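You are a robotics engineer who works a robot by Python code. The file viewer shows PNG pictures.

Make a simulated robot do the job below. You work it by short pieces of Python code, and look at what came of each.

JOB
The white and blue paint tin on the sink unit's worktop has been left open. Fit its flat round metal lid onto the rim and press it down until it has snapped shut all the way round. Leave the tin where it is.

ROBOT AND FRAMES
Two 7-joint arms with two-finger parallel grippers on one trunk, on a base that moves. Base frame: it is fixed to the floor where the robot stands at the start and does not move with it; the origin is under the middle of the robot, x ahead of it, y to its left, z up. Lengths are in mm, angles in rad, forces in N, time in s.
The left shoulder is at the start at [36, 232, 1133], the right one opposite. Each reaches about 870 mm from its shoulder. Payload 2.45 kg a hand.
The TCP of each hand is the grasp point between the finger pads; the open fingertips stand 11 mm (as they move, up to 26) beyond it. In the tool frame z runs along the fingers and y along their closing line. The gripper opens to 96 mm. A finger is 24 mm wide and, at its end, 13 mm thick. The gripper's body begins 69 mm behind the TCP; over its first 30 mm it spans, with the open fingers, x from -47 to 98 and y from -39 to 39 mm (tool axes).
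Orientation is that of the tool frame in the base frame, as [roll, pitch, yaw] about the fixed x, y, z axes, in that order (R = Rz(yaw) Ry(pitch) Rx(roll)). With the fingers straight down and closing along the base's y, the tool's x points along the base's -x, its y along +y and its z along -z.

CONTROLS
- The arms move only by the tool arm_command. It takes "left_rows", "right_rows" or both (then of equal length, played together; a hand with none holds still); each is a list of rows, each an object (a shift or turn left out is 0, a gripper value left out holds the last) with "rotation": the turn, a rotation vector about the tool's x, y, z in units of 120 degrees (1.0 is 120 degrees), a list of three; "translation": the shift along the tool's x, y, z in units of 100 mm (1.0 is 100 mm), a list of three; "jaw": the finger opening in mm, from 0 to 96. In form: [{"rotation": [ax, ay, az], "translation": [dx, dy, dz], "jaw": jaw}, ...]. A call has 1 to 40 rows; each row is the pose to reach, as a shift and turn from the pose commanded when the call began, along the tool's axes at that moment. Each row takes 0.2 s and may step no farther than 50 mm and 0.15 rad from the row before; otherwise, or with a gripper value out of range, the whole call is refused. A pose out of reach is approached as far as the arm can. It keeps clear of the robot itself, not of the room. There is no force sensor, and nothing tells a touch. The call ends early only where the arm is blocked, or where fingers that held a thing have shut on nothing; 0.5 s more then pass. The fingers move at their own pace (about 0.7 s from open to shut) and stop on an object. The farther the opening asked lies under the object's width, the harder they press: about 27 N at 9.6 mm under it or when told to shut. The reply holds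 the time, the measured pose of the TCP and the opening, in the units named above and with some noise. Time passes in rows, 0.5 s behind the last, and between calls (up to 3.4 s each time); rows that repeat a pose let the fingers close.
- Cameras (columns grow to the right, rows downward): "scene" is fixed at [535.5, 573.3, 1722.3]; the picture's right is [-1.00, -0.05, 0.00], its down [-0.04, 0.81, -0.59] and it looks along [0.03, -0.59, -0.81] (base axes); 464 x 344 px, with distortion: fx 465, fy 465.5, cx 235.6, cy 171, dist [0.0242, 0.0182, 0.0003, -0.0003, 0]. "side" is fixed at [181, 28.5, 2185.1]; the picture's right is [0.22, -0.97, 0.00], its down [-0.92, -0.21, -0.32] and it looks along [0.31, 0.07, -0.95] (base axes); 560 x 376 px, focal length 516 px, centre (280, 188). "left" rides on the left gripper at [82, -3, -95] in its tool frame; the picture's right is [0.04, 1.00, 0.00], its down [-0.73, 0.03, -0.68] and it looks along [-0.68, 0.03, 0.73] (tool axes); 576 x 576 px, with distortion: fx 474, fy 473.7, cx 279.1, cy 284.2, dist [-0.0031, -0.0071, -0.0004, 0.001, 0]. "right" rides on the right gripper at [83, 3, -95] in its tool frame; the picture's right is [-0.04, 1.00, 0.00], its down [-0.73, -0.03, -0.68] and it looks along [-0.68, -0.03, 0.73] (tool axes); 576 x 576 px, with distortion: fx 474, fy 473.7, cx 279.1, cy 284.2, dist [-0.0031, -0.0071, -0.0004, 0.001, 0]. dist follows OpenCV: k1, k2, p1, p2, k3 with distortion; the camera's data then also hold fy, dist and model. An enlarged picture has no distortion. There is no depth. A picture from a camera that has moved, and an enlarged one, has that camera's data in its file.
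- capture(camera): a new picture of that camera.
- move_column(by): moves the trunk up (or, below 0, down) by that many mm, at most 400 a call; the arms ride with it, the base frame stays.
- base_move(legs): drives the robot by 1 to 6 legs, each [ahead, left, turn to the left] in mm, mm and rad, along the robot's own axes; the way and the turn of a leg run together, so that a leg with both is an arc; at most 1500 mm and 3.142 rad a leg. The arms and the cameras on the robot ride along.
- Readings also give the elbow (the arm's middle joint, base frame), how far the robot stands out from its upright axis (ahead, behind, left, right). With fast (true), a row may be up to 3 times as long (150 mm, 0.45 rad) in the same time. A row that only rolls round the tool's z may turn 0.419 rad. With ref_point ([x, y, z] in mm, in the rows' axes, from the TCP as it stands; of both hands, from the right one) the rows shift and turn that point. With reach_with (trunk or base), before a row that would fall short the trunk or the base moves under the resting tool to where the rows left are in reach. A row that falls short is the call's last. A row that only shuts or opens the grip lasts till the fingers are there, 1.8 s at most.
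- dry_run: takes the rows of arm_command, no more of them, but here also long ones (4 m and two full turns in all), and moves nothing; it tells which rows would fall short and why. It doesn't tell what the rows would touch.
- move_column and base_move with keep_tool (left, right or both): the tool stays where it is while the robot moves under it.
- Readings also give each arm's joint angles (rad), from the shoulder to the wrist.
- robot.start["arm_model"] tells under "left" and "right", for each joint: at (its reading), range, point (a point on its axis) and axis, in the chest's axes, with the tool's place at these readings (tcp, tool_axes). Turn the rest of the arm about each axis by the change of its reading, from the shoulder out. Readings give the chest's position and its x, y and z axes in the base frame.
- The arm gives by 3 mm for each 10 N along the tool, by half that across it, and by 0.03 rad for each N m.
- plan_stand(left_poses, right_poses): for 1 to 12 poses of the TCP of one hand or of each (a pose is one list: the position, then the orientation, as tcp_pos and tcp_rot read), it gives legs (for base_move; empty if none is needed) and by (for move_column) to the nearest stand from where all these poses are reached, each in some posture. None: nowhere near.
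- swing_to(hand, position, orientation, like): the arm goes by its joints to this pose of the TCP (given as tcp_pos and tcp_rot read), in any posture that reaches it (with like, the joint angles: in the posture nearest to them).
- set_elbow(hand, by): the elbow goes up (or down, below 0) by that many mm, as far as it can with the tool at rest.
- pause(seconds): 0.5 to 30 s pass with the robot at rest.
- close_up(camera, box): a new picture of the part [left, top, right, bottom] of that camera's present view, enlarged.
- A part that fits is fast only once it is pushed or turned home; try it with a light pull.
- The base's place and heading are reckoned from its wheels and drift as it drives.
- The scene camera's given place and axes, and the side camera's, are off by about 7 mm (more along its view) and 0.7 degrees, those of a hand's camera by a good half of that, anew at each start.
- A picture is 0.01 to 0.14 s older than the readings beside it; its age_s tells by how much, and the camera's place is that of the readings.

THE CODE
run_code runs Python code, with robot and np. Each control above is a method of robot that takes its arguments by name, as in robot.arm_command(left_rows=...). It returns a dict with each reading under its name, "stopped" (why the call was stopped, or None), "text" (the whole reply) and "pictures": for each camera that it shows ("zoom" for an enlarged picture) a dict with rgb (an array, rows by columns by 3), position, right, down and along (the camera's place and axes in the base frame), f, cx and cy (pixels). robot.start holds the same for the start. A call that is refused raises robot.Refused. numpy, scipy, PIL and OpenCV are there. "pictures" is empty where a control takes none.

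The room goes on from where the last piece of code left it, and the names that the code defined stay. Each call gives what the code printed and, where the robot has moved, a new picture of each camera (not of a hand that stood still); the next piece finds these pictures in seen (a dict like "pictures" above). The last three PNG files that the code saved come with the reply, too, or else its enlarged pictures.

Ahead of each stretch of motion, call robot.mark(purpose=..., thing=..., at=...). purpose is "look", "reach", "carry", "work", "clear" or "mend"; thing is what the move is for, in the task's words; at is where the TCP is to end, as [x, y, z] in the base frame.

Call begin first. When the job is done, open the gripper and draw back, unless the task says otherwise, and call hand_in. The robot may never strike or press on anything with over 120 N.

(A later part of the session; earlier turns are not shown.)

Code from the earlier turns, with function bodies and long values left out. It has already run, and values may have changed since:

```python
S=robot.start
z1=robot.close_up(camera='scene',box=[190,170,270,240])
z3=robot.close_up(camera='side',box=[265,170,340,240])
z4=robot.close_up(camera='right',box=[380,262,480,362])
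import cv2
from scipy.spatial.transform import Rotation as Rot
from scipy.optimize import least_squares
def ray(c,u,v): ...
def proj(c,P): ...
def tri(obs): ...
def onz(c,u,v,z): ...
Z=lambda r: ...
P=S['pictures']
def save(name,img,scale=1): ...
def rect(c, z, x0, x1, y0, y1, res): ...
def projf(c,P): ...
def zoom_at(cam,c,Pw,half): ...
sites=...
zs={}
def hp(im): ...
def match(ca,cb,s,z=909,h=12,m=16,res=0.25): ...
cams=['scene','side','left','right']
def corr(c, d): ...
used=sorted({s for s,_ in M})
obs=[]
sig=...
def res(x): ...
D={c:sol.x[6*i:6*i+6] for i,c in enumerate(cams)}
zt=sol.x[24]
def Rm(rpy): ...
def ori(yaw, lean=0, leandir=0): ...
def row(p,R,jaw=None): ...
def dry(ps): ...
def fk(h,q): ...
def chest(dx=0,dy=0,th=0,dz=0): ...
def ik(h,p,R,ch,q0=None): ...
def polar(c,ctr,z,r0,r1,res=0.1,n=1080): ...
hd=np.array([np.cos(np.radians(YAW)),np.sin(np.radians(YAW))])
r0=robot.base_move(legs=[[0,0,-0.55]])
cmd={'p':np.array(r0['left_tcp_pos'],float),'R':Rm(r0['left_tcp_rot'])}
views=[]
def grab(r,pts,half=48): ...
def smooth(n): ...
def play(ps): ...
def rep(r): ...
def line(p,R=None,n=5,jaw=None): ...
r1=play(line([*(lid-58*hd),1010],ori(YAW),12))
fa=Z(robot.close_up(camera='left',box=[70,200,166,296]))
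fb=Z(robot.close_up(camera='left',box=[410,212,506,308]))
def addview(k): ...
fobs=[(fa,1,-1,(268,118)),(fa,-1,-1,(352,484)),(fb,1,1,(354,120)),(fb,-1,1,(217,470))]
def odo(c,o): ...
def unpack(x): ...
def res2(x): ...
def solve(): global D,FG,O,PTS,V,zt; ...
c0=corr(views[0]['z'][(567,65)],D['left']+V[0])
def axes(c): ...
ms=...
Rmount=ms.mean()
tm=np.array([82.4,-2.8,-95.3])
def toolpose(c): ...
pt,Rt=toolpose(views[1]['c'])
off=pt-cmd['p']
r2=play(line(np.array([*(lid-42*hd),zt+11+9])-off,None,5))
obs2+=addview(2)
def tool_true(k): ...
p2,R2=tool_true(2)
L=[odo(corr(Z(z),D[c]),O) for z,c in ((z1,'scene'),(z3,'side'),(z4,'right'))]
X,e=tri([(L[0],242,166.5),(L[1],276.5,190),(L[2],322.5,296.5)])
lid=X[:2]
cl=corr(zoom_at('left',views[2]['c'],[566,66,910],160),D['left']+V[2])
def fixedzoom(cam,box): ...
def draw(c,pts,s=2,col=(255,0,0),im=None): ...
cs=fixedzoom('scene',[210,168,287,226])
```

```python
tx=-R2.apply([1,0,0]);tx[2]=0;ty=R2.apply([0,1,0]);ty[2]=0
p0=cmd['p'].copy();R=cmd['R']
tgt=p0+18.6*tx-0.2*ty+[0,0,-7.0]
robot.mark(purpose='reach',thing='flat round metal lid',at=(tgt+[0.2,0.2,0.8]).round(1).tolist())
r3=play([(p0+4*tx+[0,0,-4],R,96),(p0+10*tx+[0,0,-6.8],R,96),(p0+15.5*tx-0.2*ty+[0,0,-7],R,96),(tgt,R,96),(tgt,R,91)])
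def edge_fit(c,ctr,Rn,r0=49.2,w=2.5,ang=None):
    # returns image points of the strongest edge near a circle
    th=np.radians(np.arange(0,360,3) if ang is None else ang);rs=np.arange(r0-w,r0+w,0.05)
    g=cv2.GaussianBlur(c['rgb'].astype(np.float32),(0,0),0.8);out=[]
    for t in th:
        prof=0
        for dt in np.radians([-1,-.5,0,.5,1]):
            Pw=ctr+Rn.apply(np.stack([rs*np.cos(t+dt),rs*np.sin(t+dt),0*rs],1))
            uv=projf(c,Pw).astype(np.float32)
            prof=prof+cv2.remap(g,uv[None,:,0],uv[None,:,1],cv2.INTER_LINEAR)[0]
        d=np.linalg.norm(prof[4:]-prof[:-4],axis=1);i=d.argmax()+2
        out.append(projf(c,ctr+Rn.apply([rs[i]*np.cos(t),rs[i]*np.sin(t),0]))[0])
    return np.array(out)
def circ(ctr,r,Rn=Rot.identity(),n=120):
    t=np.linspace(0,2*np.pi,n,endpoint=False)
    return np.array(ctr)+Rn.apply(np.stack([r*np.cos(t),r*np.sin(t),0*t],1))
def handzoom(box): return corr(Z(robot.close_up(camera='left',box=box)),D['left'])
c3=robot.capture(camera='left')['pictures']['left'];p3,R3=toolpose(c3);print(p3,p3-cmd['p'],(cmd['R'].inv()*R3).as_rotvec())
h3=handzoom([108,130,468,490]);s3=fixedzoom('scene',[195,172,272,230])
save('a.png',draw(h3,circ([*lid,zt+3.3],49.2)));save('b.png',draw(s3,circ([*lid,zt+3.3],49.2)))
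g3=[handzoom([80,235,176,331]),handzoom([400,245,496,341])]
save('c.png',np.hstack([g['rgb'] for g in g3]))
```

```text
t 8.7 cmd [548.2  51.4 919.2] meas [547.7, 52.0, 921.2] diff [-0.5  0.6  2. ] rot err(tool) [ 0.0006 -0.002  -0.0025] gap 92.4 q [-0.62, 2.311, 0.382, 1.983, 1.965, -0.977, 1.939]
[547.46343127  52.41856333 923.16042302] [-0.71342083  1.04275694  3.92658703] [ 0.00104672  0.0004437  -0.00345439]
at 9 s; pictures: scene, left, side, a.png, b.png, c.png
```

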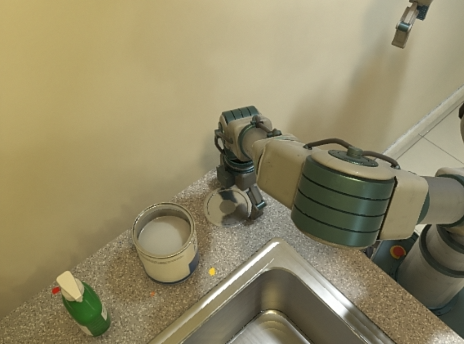

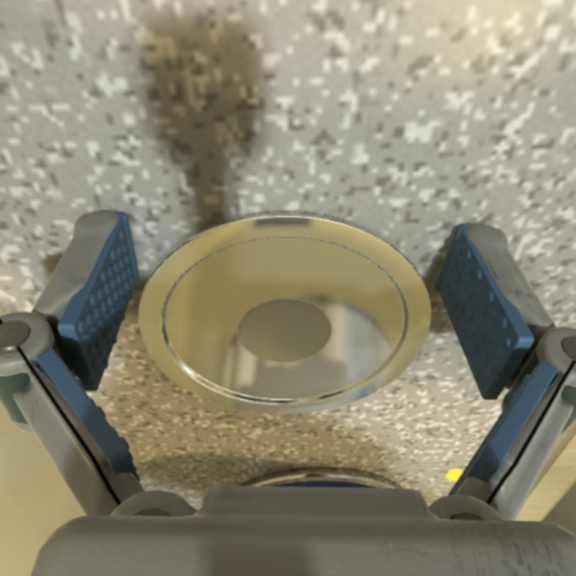

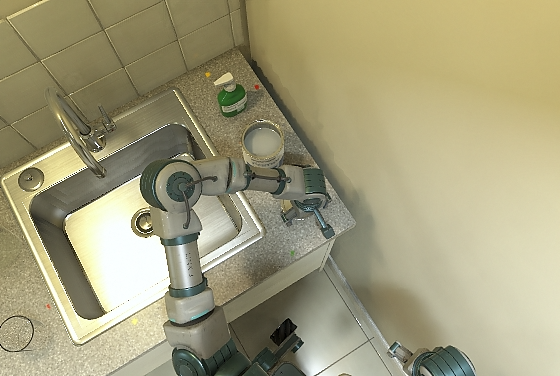

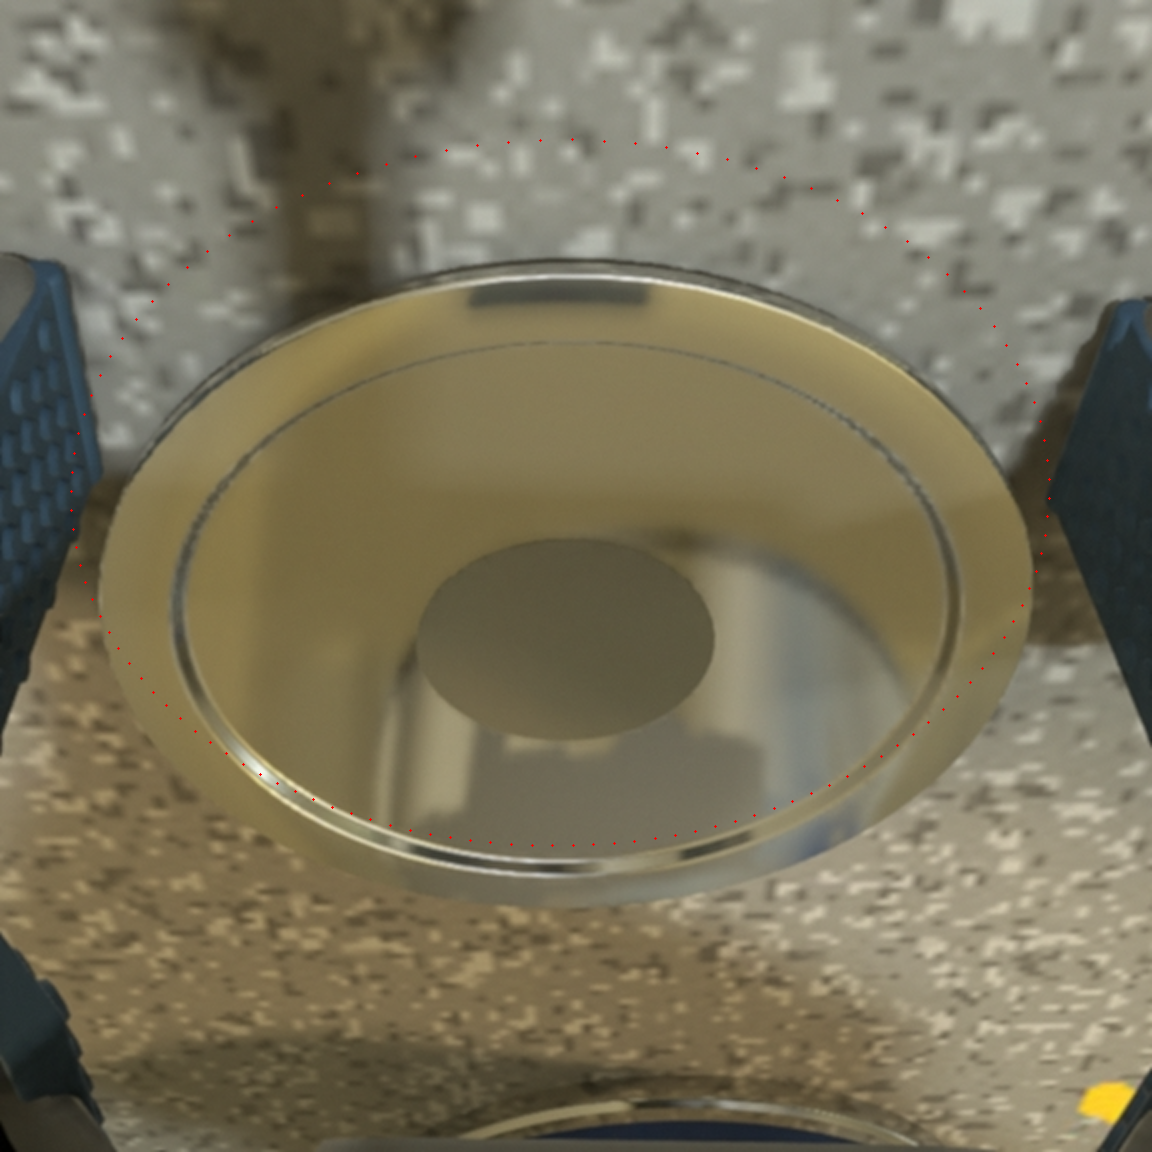

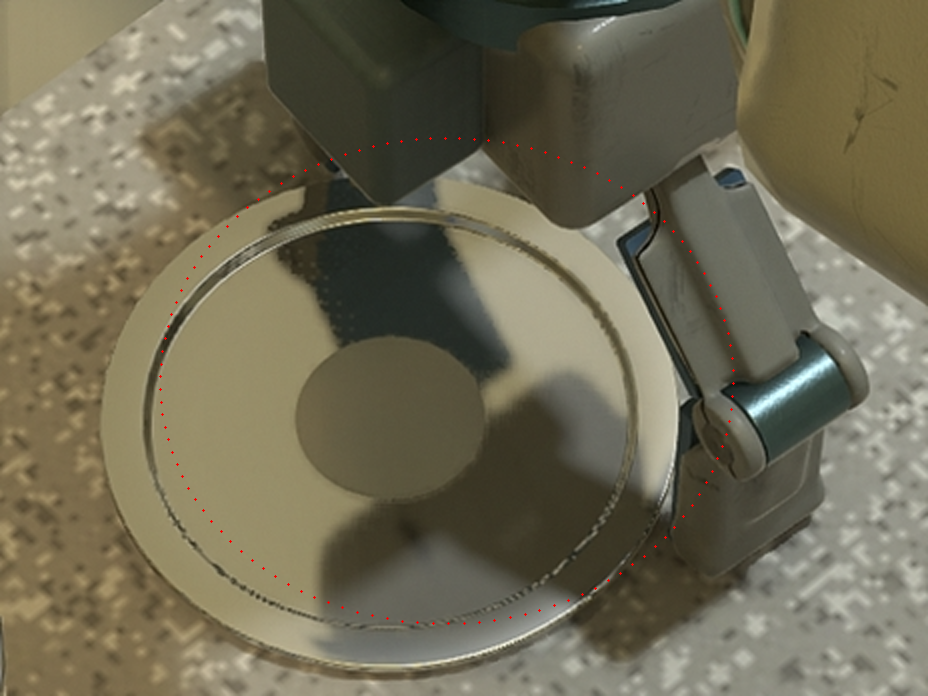

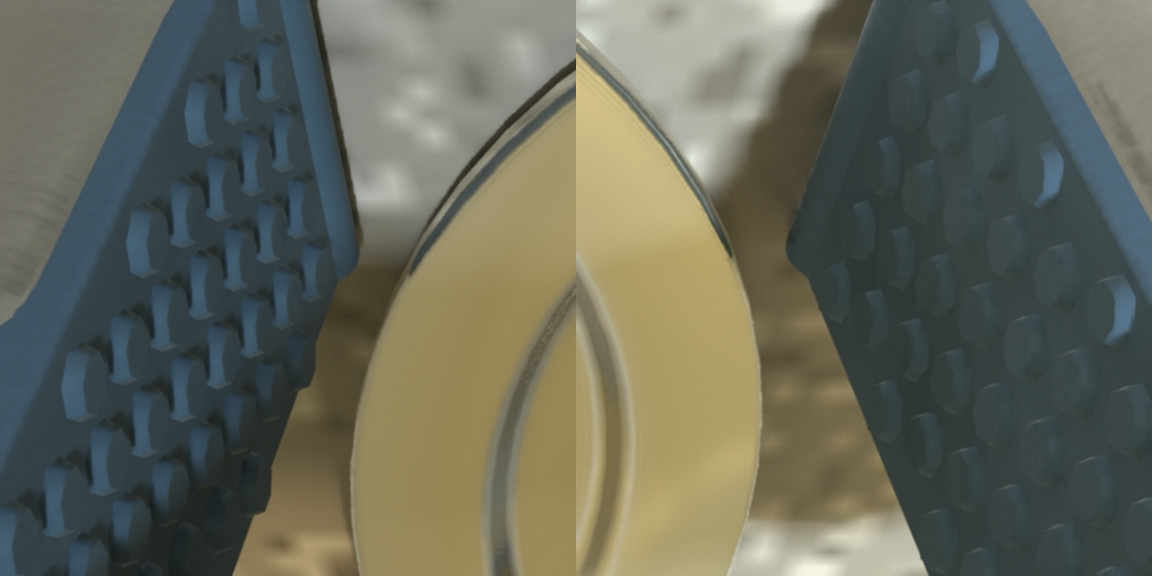

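```python
def locate(c,refz=None):
    # pose of a hand picture from the worktop speckles
    pass
grab(r3,sites,80);obs2+=addview(3);solve()
print(views[3]['c']['position'],c3['position'])
p3,R3=tool_true(3);print(p3,p3-cmd['p'],(cmd['R'].inv()*R3).as_rotvec(),'tcp above top',p3[2]-zt,tool_true(2)[0][2]-zt)
fa3=Z(robot.close_up(camera='left',box=[70,200,166,296]));fb3=Z(robot.close_up(camera='left',box=[410,212,506,308]))
save('a.png',np.hstack([fa3['rgb'],fb3['rgb']]))
def fitlid(cs,ctr,r0=49.2,free=False,angs=None,w=2.5):
    x=np.array([*ctr,0,0],float)
    for it in range(3):
        Rn=Rot.from_rotvec([x[3],x[4],0])
        E=[edge_fit(c,x[:3],Rn,r0,w if it==0 else 1.2,None if angs is None else angs[i]) for i,c in enumerate(cs)]
        RY=[[ray(c,*uv) for uv in e] for c,e in zip(cs,E)]
        Pp=np.array([p for r in RY for p,d in r]);Dd=np.array([d for r in RY for p,d in r])
        def f(y):
            n=Rot.from_rotvec([y[3],y[4],0]).apply([0,0,1])
            Q=Pp+Dd*(((y[:3]-Pp)@n)/(Dd@n))[:,None]
            return np.concatenate([np.linalg.norm(Q-y[:3],axis=1)-r0,y[3:]*(0.01 if free else 1000)])
        s=least_squares(f,x,loss='cauchy',f_scale=0.15,x_scale=[1,1,1,.02,.02]);x=s.x
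    return x,np.median(np.abs(s.fun))
s3=fixedzoom('scene',[190,174,267,232]);h3=corr(Z(robot.close_up(camera='left',box=[108,130,468,490])),D['left']+V[3])
x,e=fitlid([h3,s3],[*(lid+14.3*hd),zt+3.3],angs=[np.arange(-55,135,3),np.arange(-55,60,3)]);print(x,e,R3.inv().apply(x[:3]-p3))
save('b.png',draw(s3,circ(x[:3],49.2)))
save('c.png',Z(robot.close_up(camera='side',box=[255,175,348,238]))['rgb'],2)
```

```text
zt 908.5791993782577 0.7787892207664304 cost 24.56096985021567 184 odo [-0.6422 -0.0738  0.0064] finger [12.61 47.82 11.07] [-0.2  0.4 -0.5  0.2 -0.2 -0.3  0.  -0.3]
left [-5.4353 -2.1007 -5.6289  0.0066  0.0097 -0.0015] [0.2449 0.3224 0.6966 0.0011 0.0015 0.0014]
[[ 0.2718  0.3803  0.2372 -0.0017  0.0008  0.0003]
 [ 0.2688  0.4605 -0.5017 -0.0001  0.0001  0.0009]
 [ 0.3908 -0.2964 -0.158   0.0004  0.0007 -0.0008]
 [-0.3385 -0.2364  0.1566  0.0005 -0.0006  0.0001]
 [ 0.0725 -0.2913  0.2579  0.0012  0.0007 -0.0001]]
[ 486.3   -2.8 1018.5] [ 486.3   -2.8 1018.5]
[547.6633489   52.03406501 922.84677532] [-0.5135032   0.65825862  3.61293933] [ 0.00149956  0.00089193 -0.00298357] tcp above top 14.267575940445909 18.645106265640834
[574.98754093  74.75962033 912.01375177  -0.0000139    0.00001906] 0.09394666789732042 [-35.54830314  -0.24469288  10.8016204 ]
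at 9 s; pictures: a.png, b.png, c.png
```

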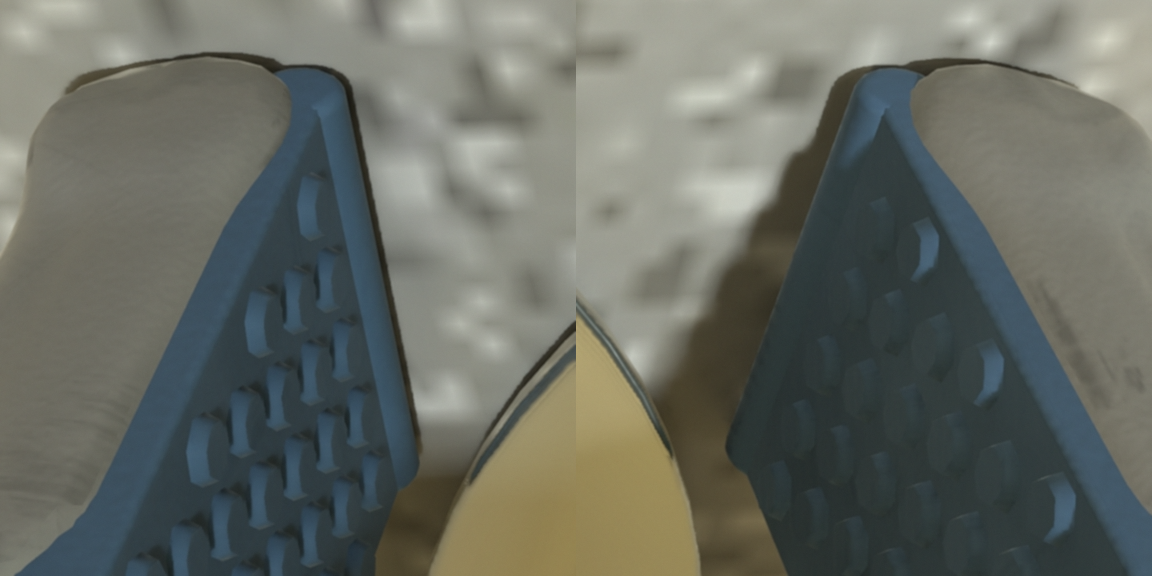

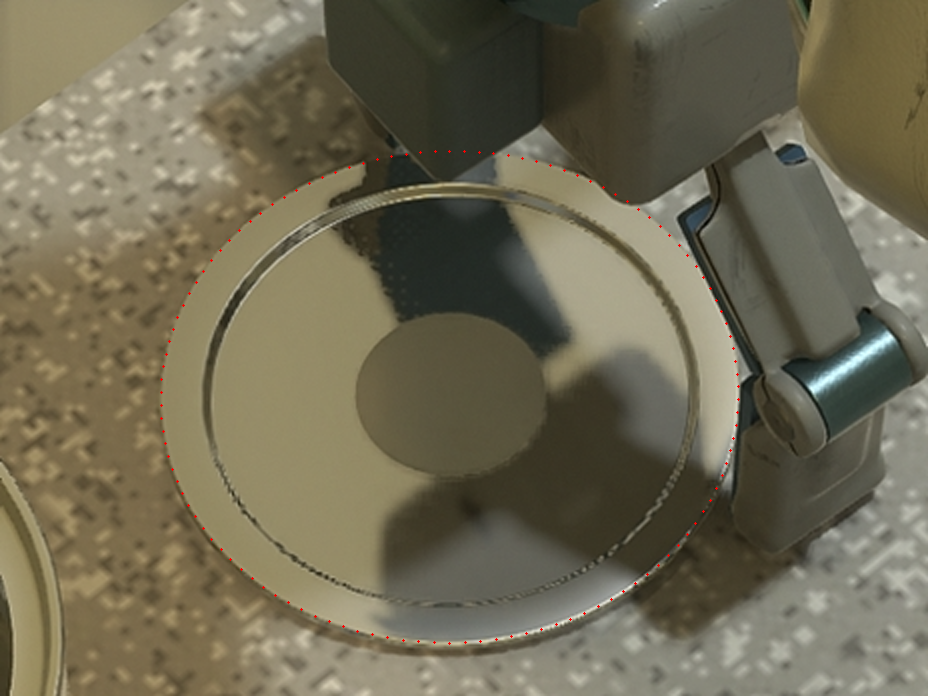

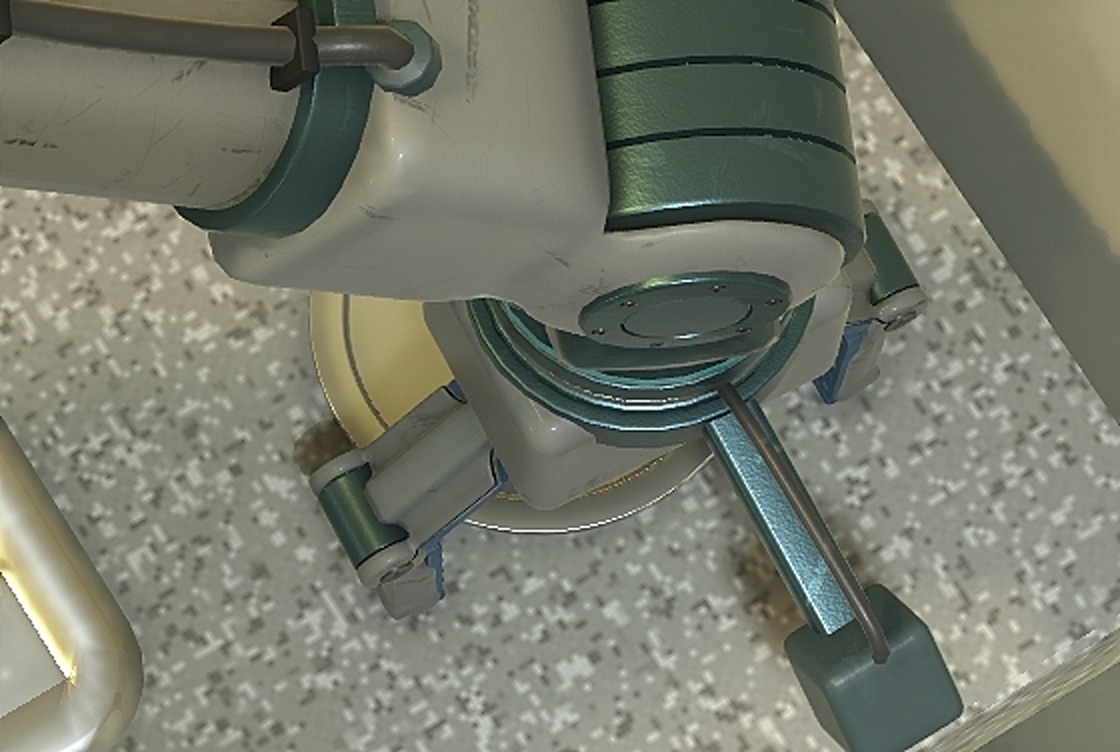

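```python
lid=x[:2].copy()
p0=cmd['p'].copy();R=cmd['R']
tgt=p0+12.8*tx+[0,0,-1.5]
robot.mark(purpose='mend',thing='flat round metal lid',at=(tgt+[0,0,2]).round(1).tolist())
r4=play([(p0+1*tx,R,96),(p0+4*tx+[0,0,-1],R,96),(p0+8*tx+[0,0,-1.5],R,96),(p0+11*tx+[0,0,-1.5],R,96),(tgt,R,96)])
def look(r,guess,free=False):
    global pk,Rk,hk,sk,xk
    grab(r,sites,80);k=len(views)-1;obs2.extend(addview(k))
    import io,contextlib
    with contextlib.redirect_stdout(io.StringIO()): solve()
    pk,Rk=tool_true(k);print('tcp',pk.round(1),'off',(pk-cmd['p']).round(2),(cmd['R'].inv()*Rk).as_rotvec().round(4),'above top',round(pk[2]-zt,2),'zt',round(zt,2))
    sk=fixedzoom('scene',[185,176,262,234]);hk=corr(Z(robot.close_up(camera='left',box=[108,110,468,470])),D['left']+V[k])
    xk,e=fitlid([hk,sk],[*guess[:2],zt+3.3 if len(guess)<3 else guess[2]],angs=[np.arange(-55,135,3),np.arange(-55,60,3)],free=free,w=4)
    print('lid',xk.round(3),round(e,2),'in tool',Rk.inv().apply(xk[:3]-pk).round(2))
    save('a.png',draw(hk,circ(xk[:3],49.2,Rot.from_rotvec([xk[3],xk[4],0]))));save('b.png',draw(sk,circ(xk[:3],49.2,Rot.from_rotvec([xk[3],xk[4],0]))))
    save('c.png',np.hstack([Z(robot.close_up(camera='left',box=b))['rgb'] for b in ([70,200,166,296],[410,212,506,308])]))
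look(r4,lid)
```

```text
t 10.1 cmd [558.   59.6 917.7] meas [558.5, 59.4, 920.3] diff [ 0.5 -0.2  2.6] rot err(tool) [ 0.0006 -0.     -0.0025] gap 96.1 q [-0.625, 2.295, 0.377, 1.953, 1.969, -0.986, 1.901]
tcp [557.5  58.3 921.5] off [-0.5  -1.22  3.81] [-0.0004  0.0021 -0.0054] above top 12.61 zt 908.93
lid [573.421  75.701 911.086   0.     -0.   ] 0.43 in tool [-23.38   2.96  10.41]
at 10 s; pictures: scene, left, side, a.png, b.png, c.png
```

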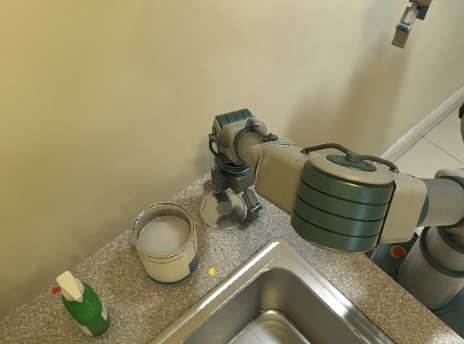

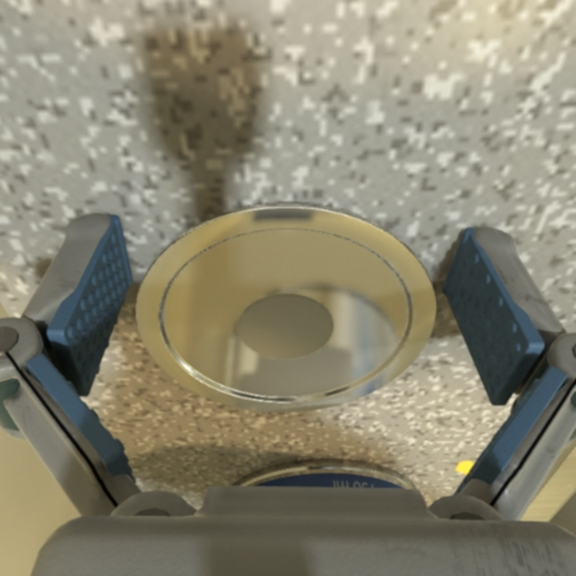

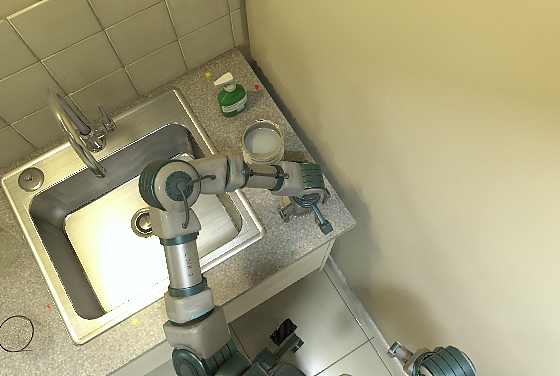

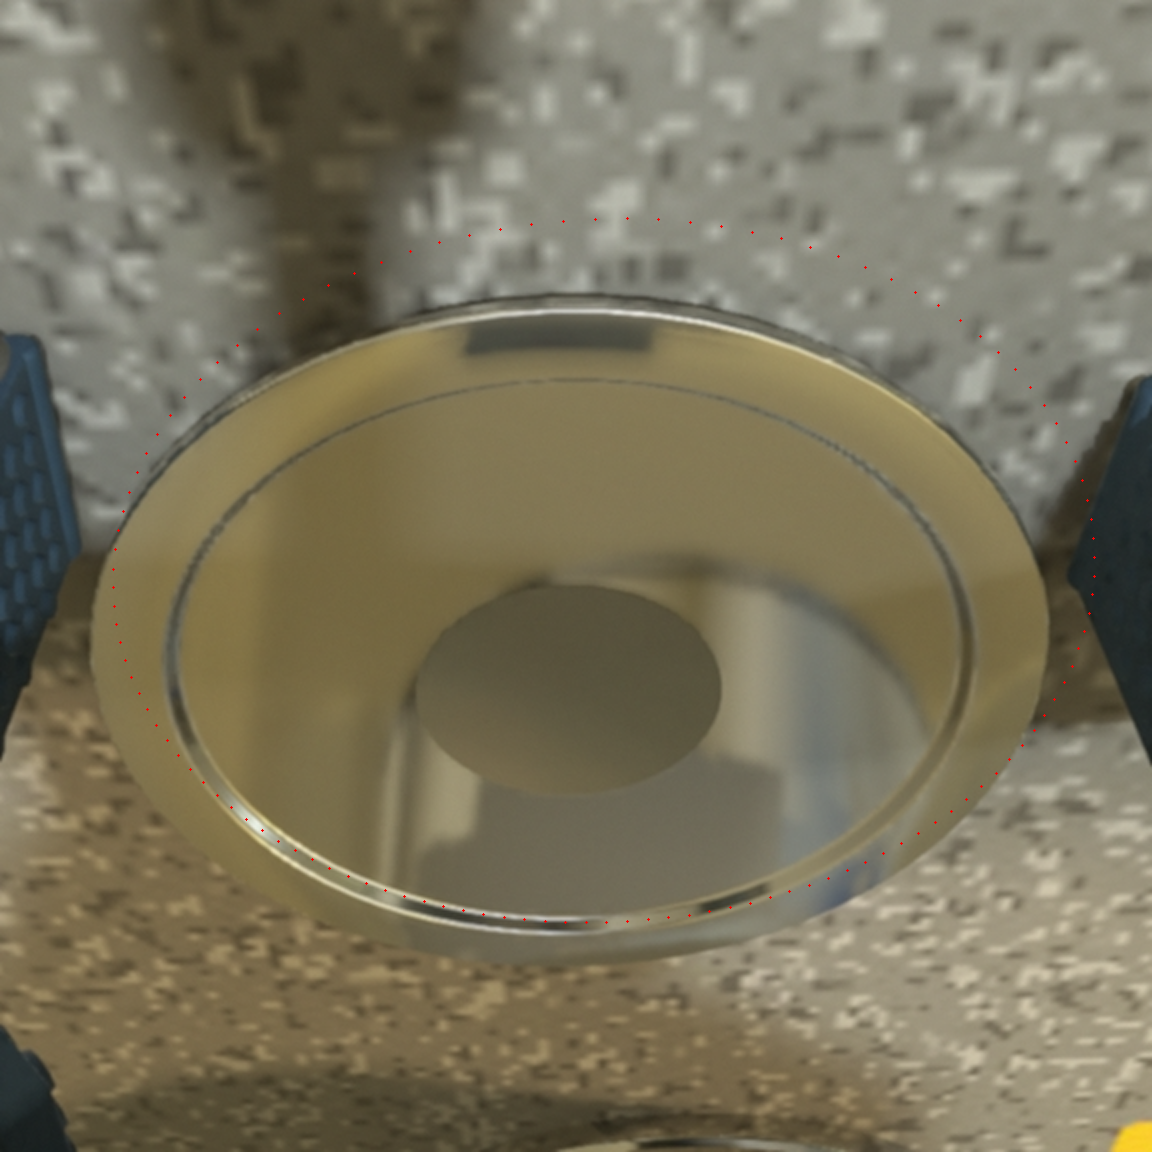

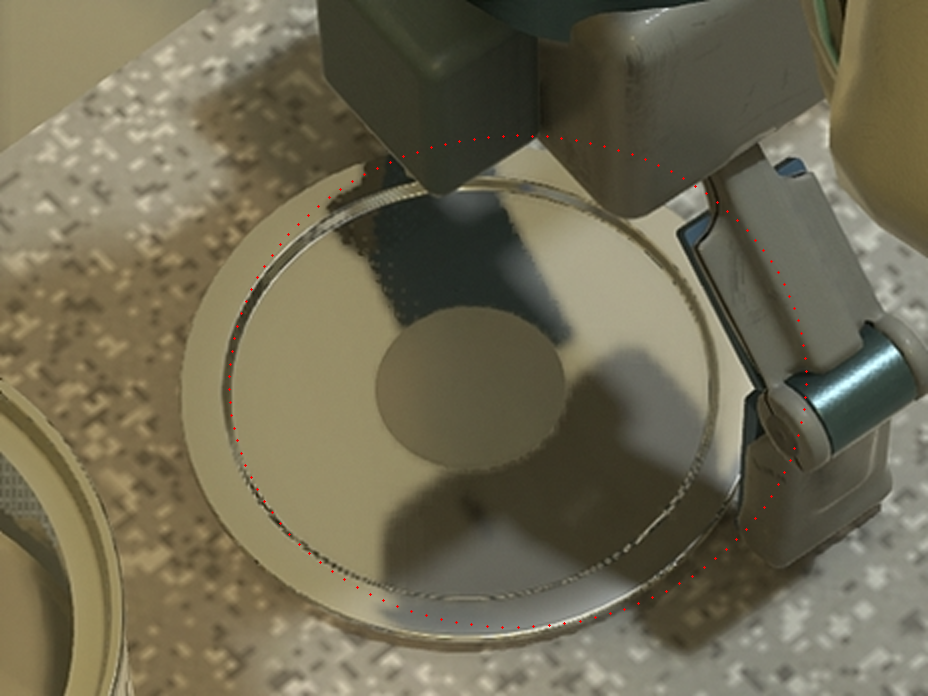

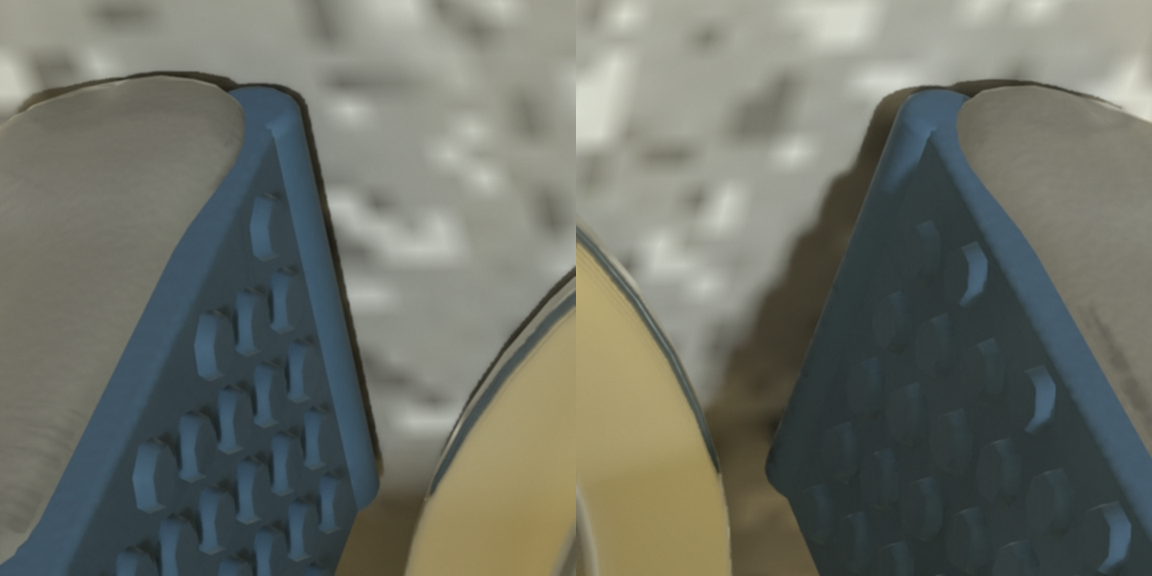

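```python
xk,e=fitlid([hk,sk],[*(lid+8.3*hd),zt+3.3],angs=[np.arange(-55,135,3),np.arange(-55,60,3)]);print(xk,e,Rk.inv().apply(xk[:3]-pk))
lid=xk[:2].copy()
p0=cmd['p'].copy();R=cmd['R']
robot.mark(purpose='mend',thing='flat round metal lid',at=(p0+[0,0,4]).round(1).tolist())
r5=play([(p0+[0,0,2.8],R,96),(p0+[0,0,3.2],R,90)])
look(r5,lid+3*hd)
```

```text
[581.42883012  78.57324194 912.39703541  -0.00001994   0.00000806] 0.05974047738628485 [-31.34429724  -0.03294187   9.07903324]
t 10.8 cmd [558.   59.6 920.9] meas [557.6, 59.5, 923.1] diff [-0.4 -0.1  2.2] rot err(tool) [ 0.0006 -0.002  -0.0025] gap 92.4 q [-0.62, 2.293, 0.377, 1.955, 1.97, -0.991, 1.901]
tcp [558.3  59.3 923.1] off [ 0.23 -0.24  2.17] [ 0.0005  0.0011 -0.0053] above top 14.26 zt 908.85
lid [585.214  81.959 912.339  -0.      0.   ] 0.09 in tool [-35.22  -0.16  10.73]
at 11 s; pictures: scene, left, side, a.png, b.png, c.png
```

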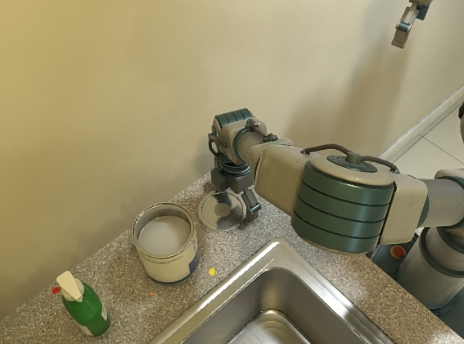

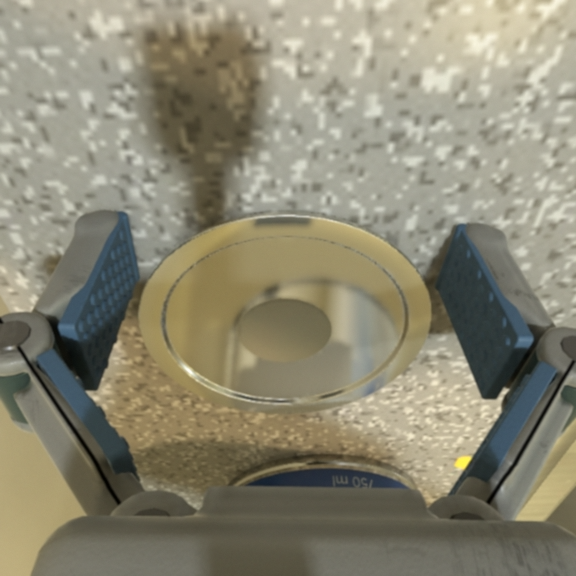

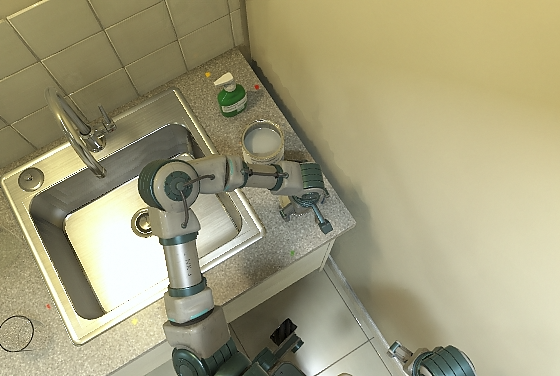

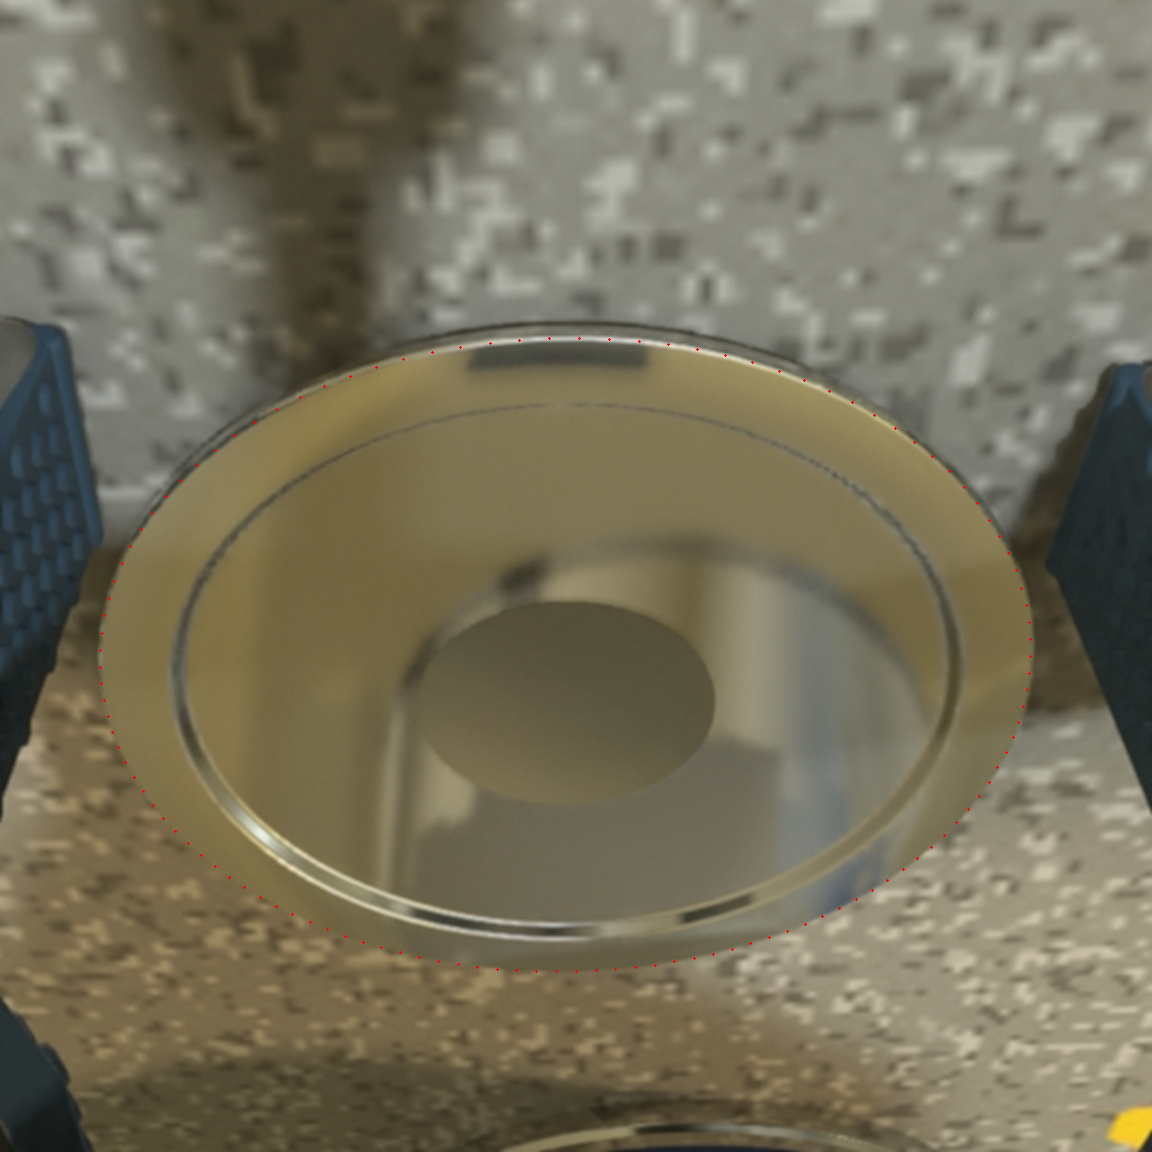

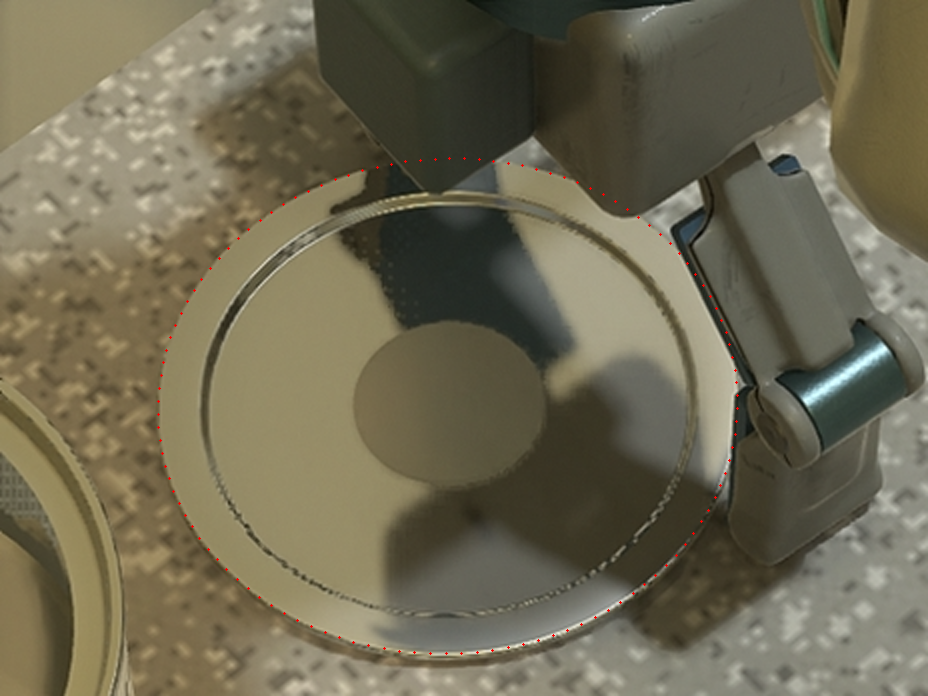

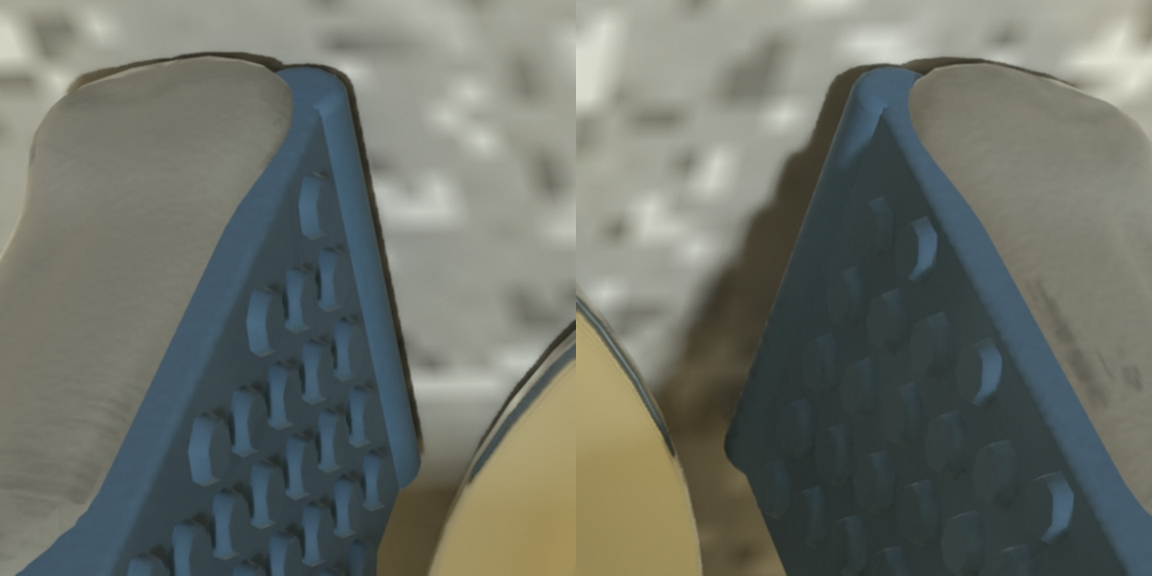

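```python
lid=xk[:2].copy()
p0=cmd['p'].copy();R=cmd['R']
robot.mark(purpose='carry',thing='flat round metal lid',at=(p0+[0,0,8]).round(1).tolist())
r6=play([(p0+[0,0,3],R),(p0+[0,0,7],R)])
print(r6['text'])
look(r6,[*lid,zt+8],free=True)
```

```text
STOPPED time: 11.5
left_tcp_pos: [557.4, 61.2, 929.6]
left_tcp_rot: [-3.141, 0.0, -2.441]
left_finger_gap: 90.1
left_joint angles: [-0.6, 2.288, 0.377, 1.957, 1.979, -1.007, 1.894]
left_elbow: [426.0, 304.8, 1297.9]
right_tcp_pos: [218.5, -223.1, 1137.2]
right_tcp_rot: [3.141, -0.001, 2.592]
right_finger_gap: 96.0
right_joint angles: [2.745, 0.494, -2.026, 2.133, -0.667, 1.299, -1.866]
right_elbow: [-30.1, -415.9, 1406.5]
left joints allow a turn about the tool's z of: [4.887, -1.222]
trunk travel left (down, up): [-301.0, 266.0]
robot x, y, heading: [-0.3, 1.9, -0.545]
stands out: [509.0, 304.0, 567.0, 442.0]
chest position: [17.3, -9.1, 1131.5]
chest axes: [[0.8508, -0.5196, -0.0785], [0.5212, 0.8535, -0.0013], [0.0677, -0.0399, 0.9969]]
stopped in row 2 (left hand): the held thing left the tool; the commanded pose is now the measured one
t 11.5 cmd [558.   59.6 920.9] meas [557.4, 61.2, 929.6] diff [-0.6  1.6  8.7] rot err(tool) [ 0.0006 -0.     -0.0025] gap 90.1 q [-0.6, 2.288, 0.377, 1.957, 1.979, -1.007, 1.894]
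time: 11.5
left_tcp_pos: [557.4, 61.2, 929.6]
left_tcp_rot: [-3.141, 0.0, -2.441]
left_finger_gap: 90.1
left_joint angles: [-0.6, 2.288, 0.377, 1.957, 1.979, -1.007, 1.894]
left_elbow: [426.0, 304.8, 1297.9]
right_tcp_pos: [218.5, -223.1, 1137.2]
right_tcp_rot: [3.141, -0.001, 2.592]
right_finger_gap: 96.0
right_joint angles: [2.745, 0.494, -2.026, 2.133, -0.667, 1.299, -1.866]
right_elbow: [-30.1, -415.9, 1406.5]
left joints allow a turn about the tool's z of: [4.887, -1.222]
trunk travel left (down, up): [-301.0, 266.0]
robot x, y, heading: [-0.3, 1.9, -0.545]
stands out: [509.0, 304.0, 567.0, 442.0]
chest position: [17.3, -9.1, 1131.5]
chest axes: [[0.8508, -0.5196, -0.0785], [0.5212, 0.8535, -0.0013], [0.0677, -0.0399, 0.9969]]
stopped in row 2 (left hand): the held thing left the tool; the commanded pose is now the measured one
tcp [557.6  60.4 929.7] off [-0.41  0.82  8.8 ] [ 0.0002  0.0011 -0.0035] above top 21.13 zt 908.61
lid [583.314  80.416 914.154   0.032  -0.024] 0.29 in tool [-32.58  -1.27  15.55]
at 12 s; pictures: scene, left, side, a.png, b.png, c.png
```

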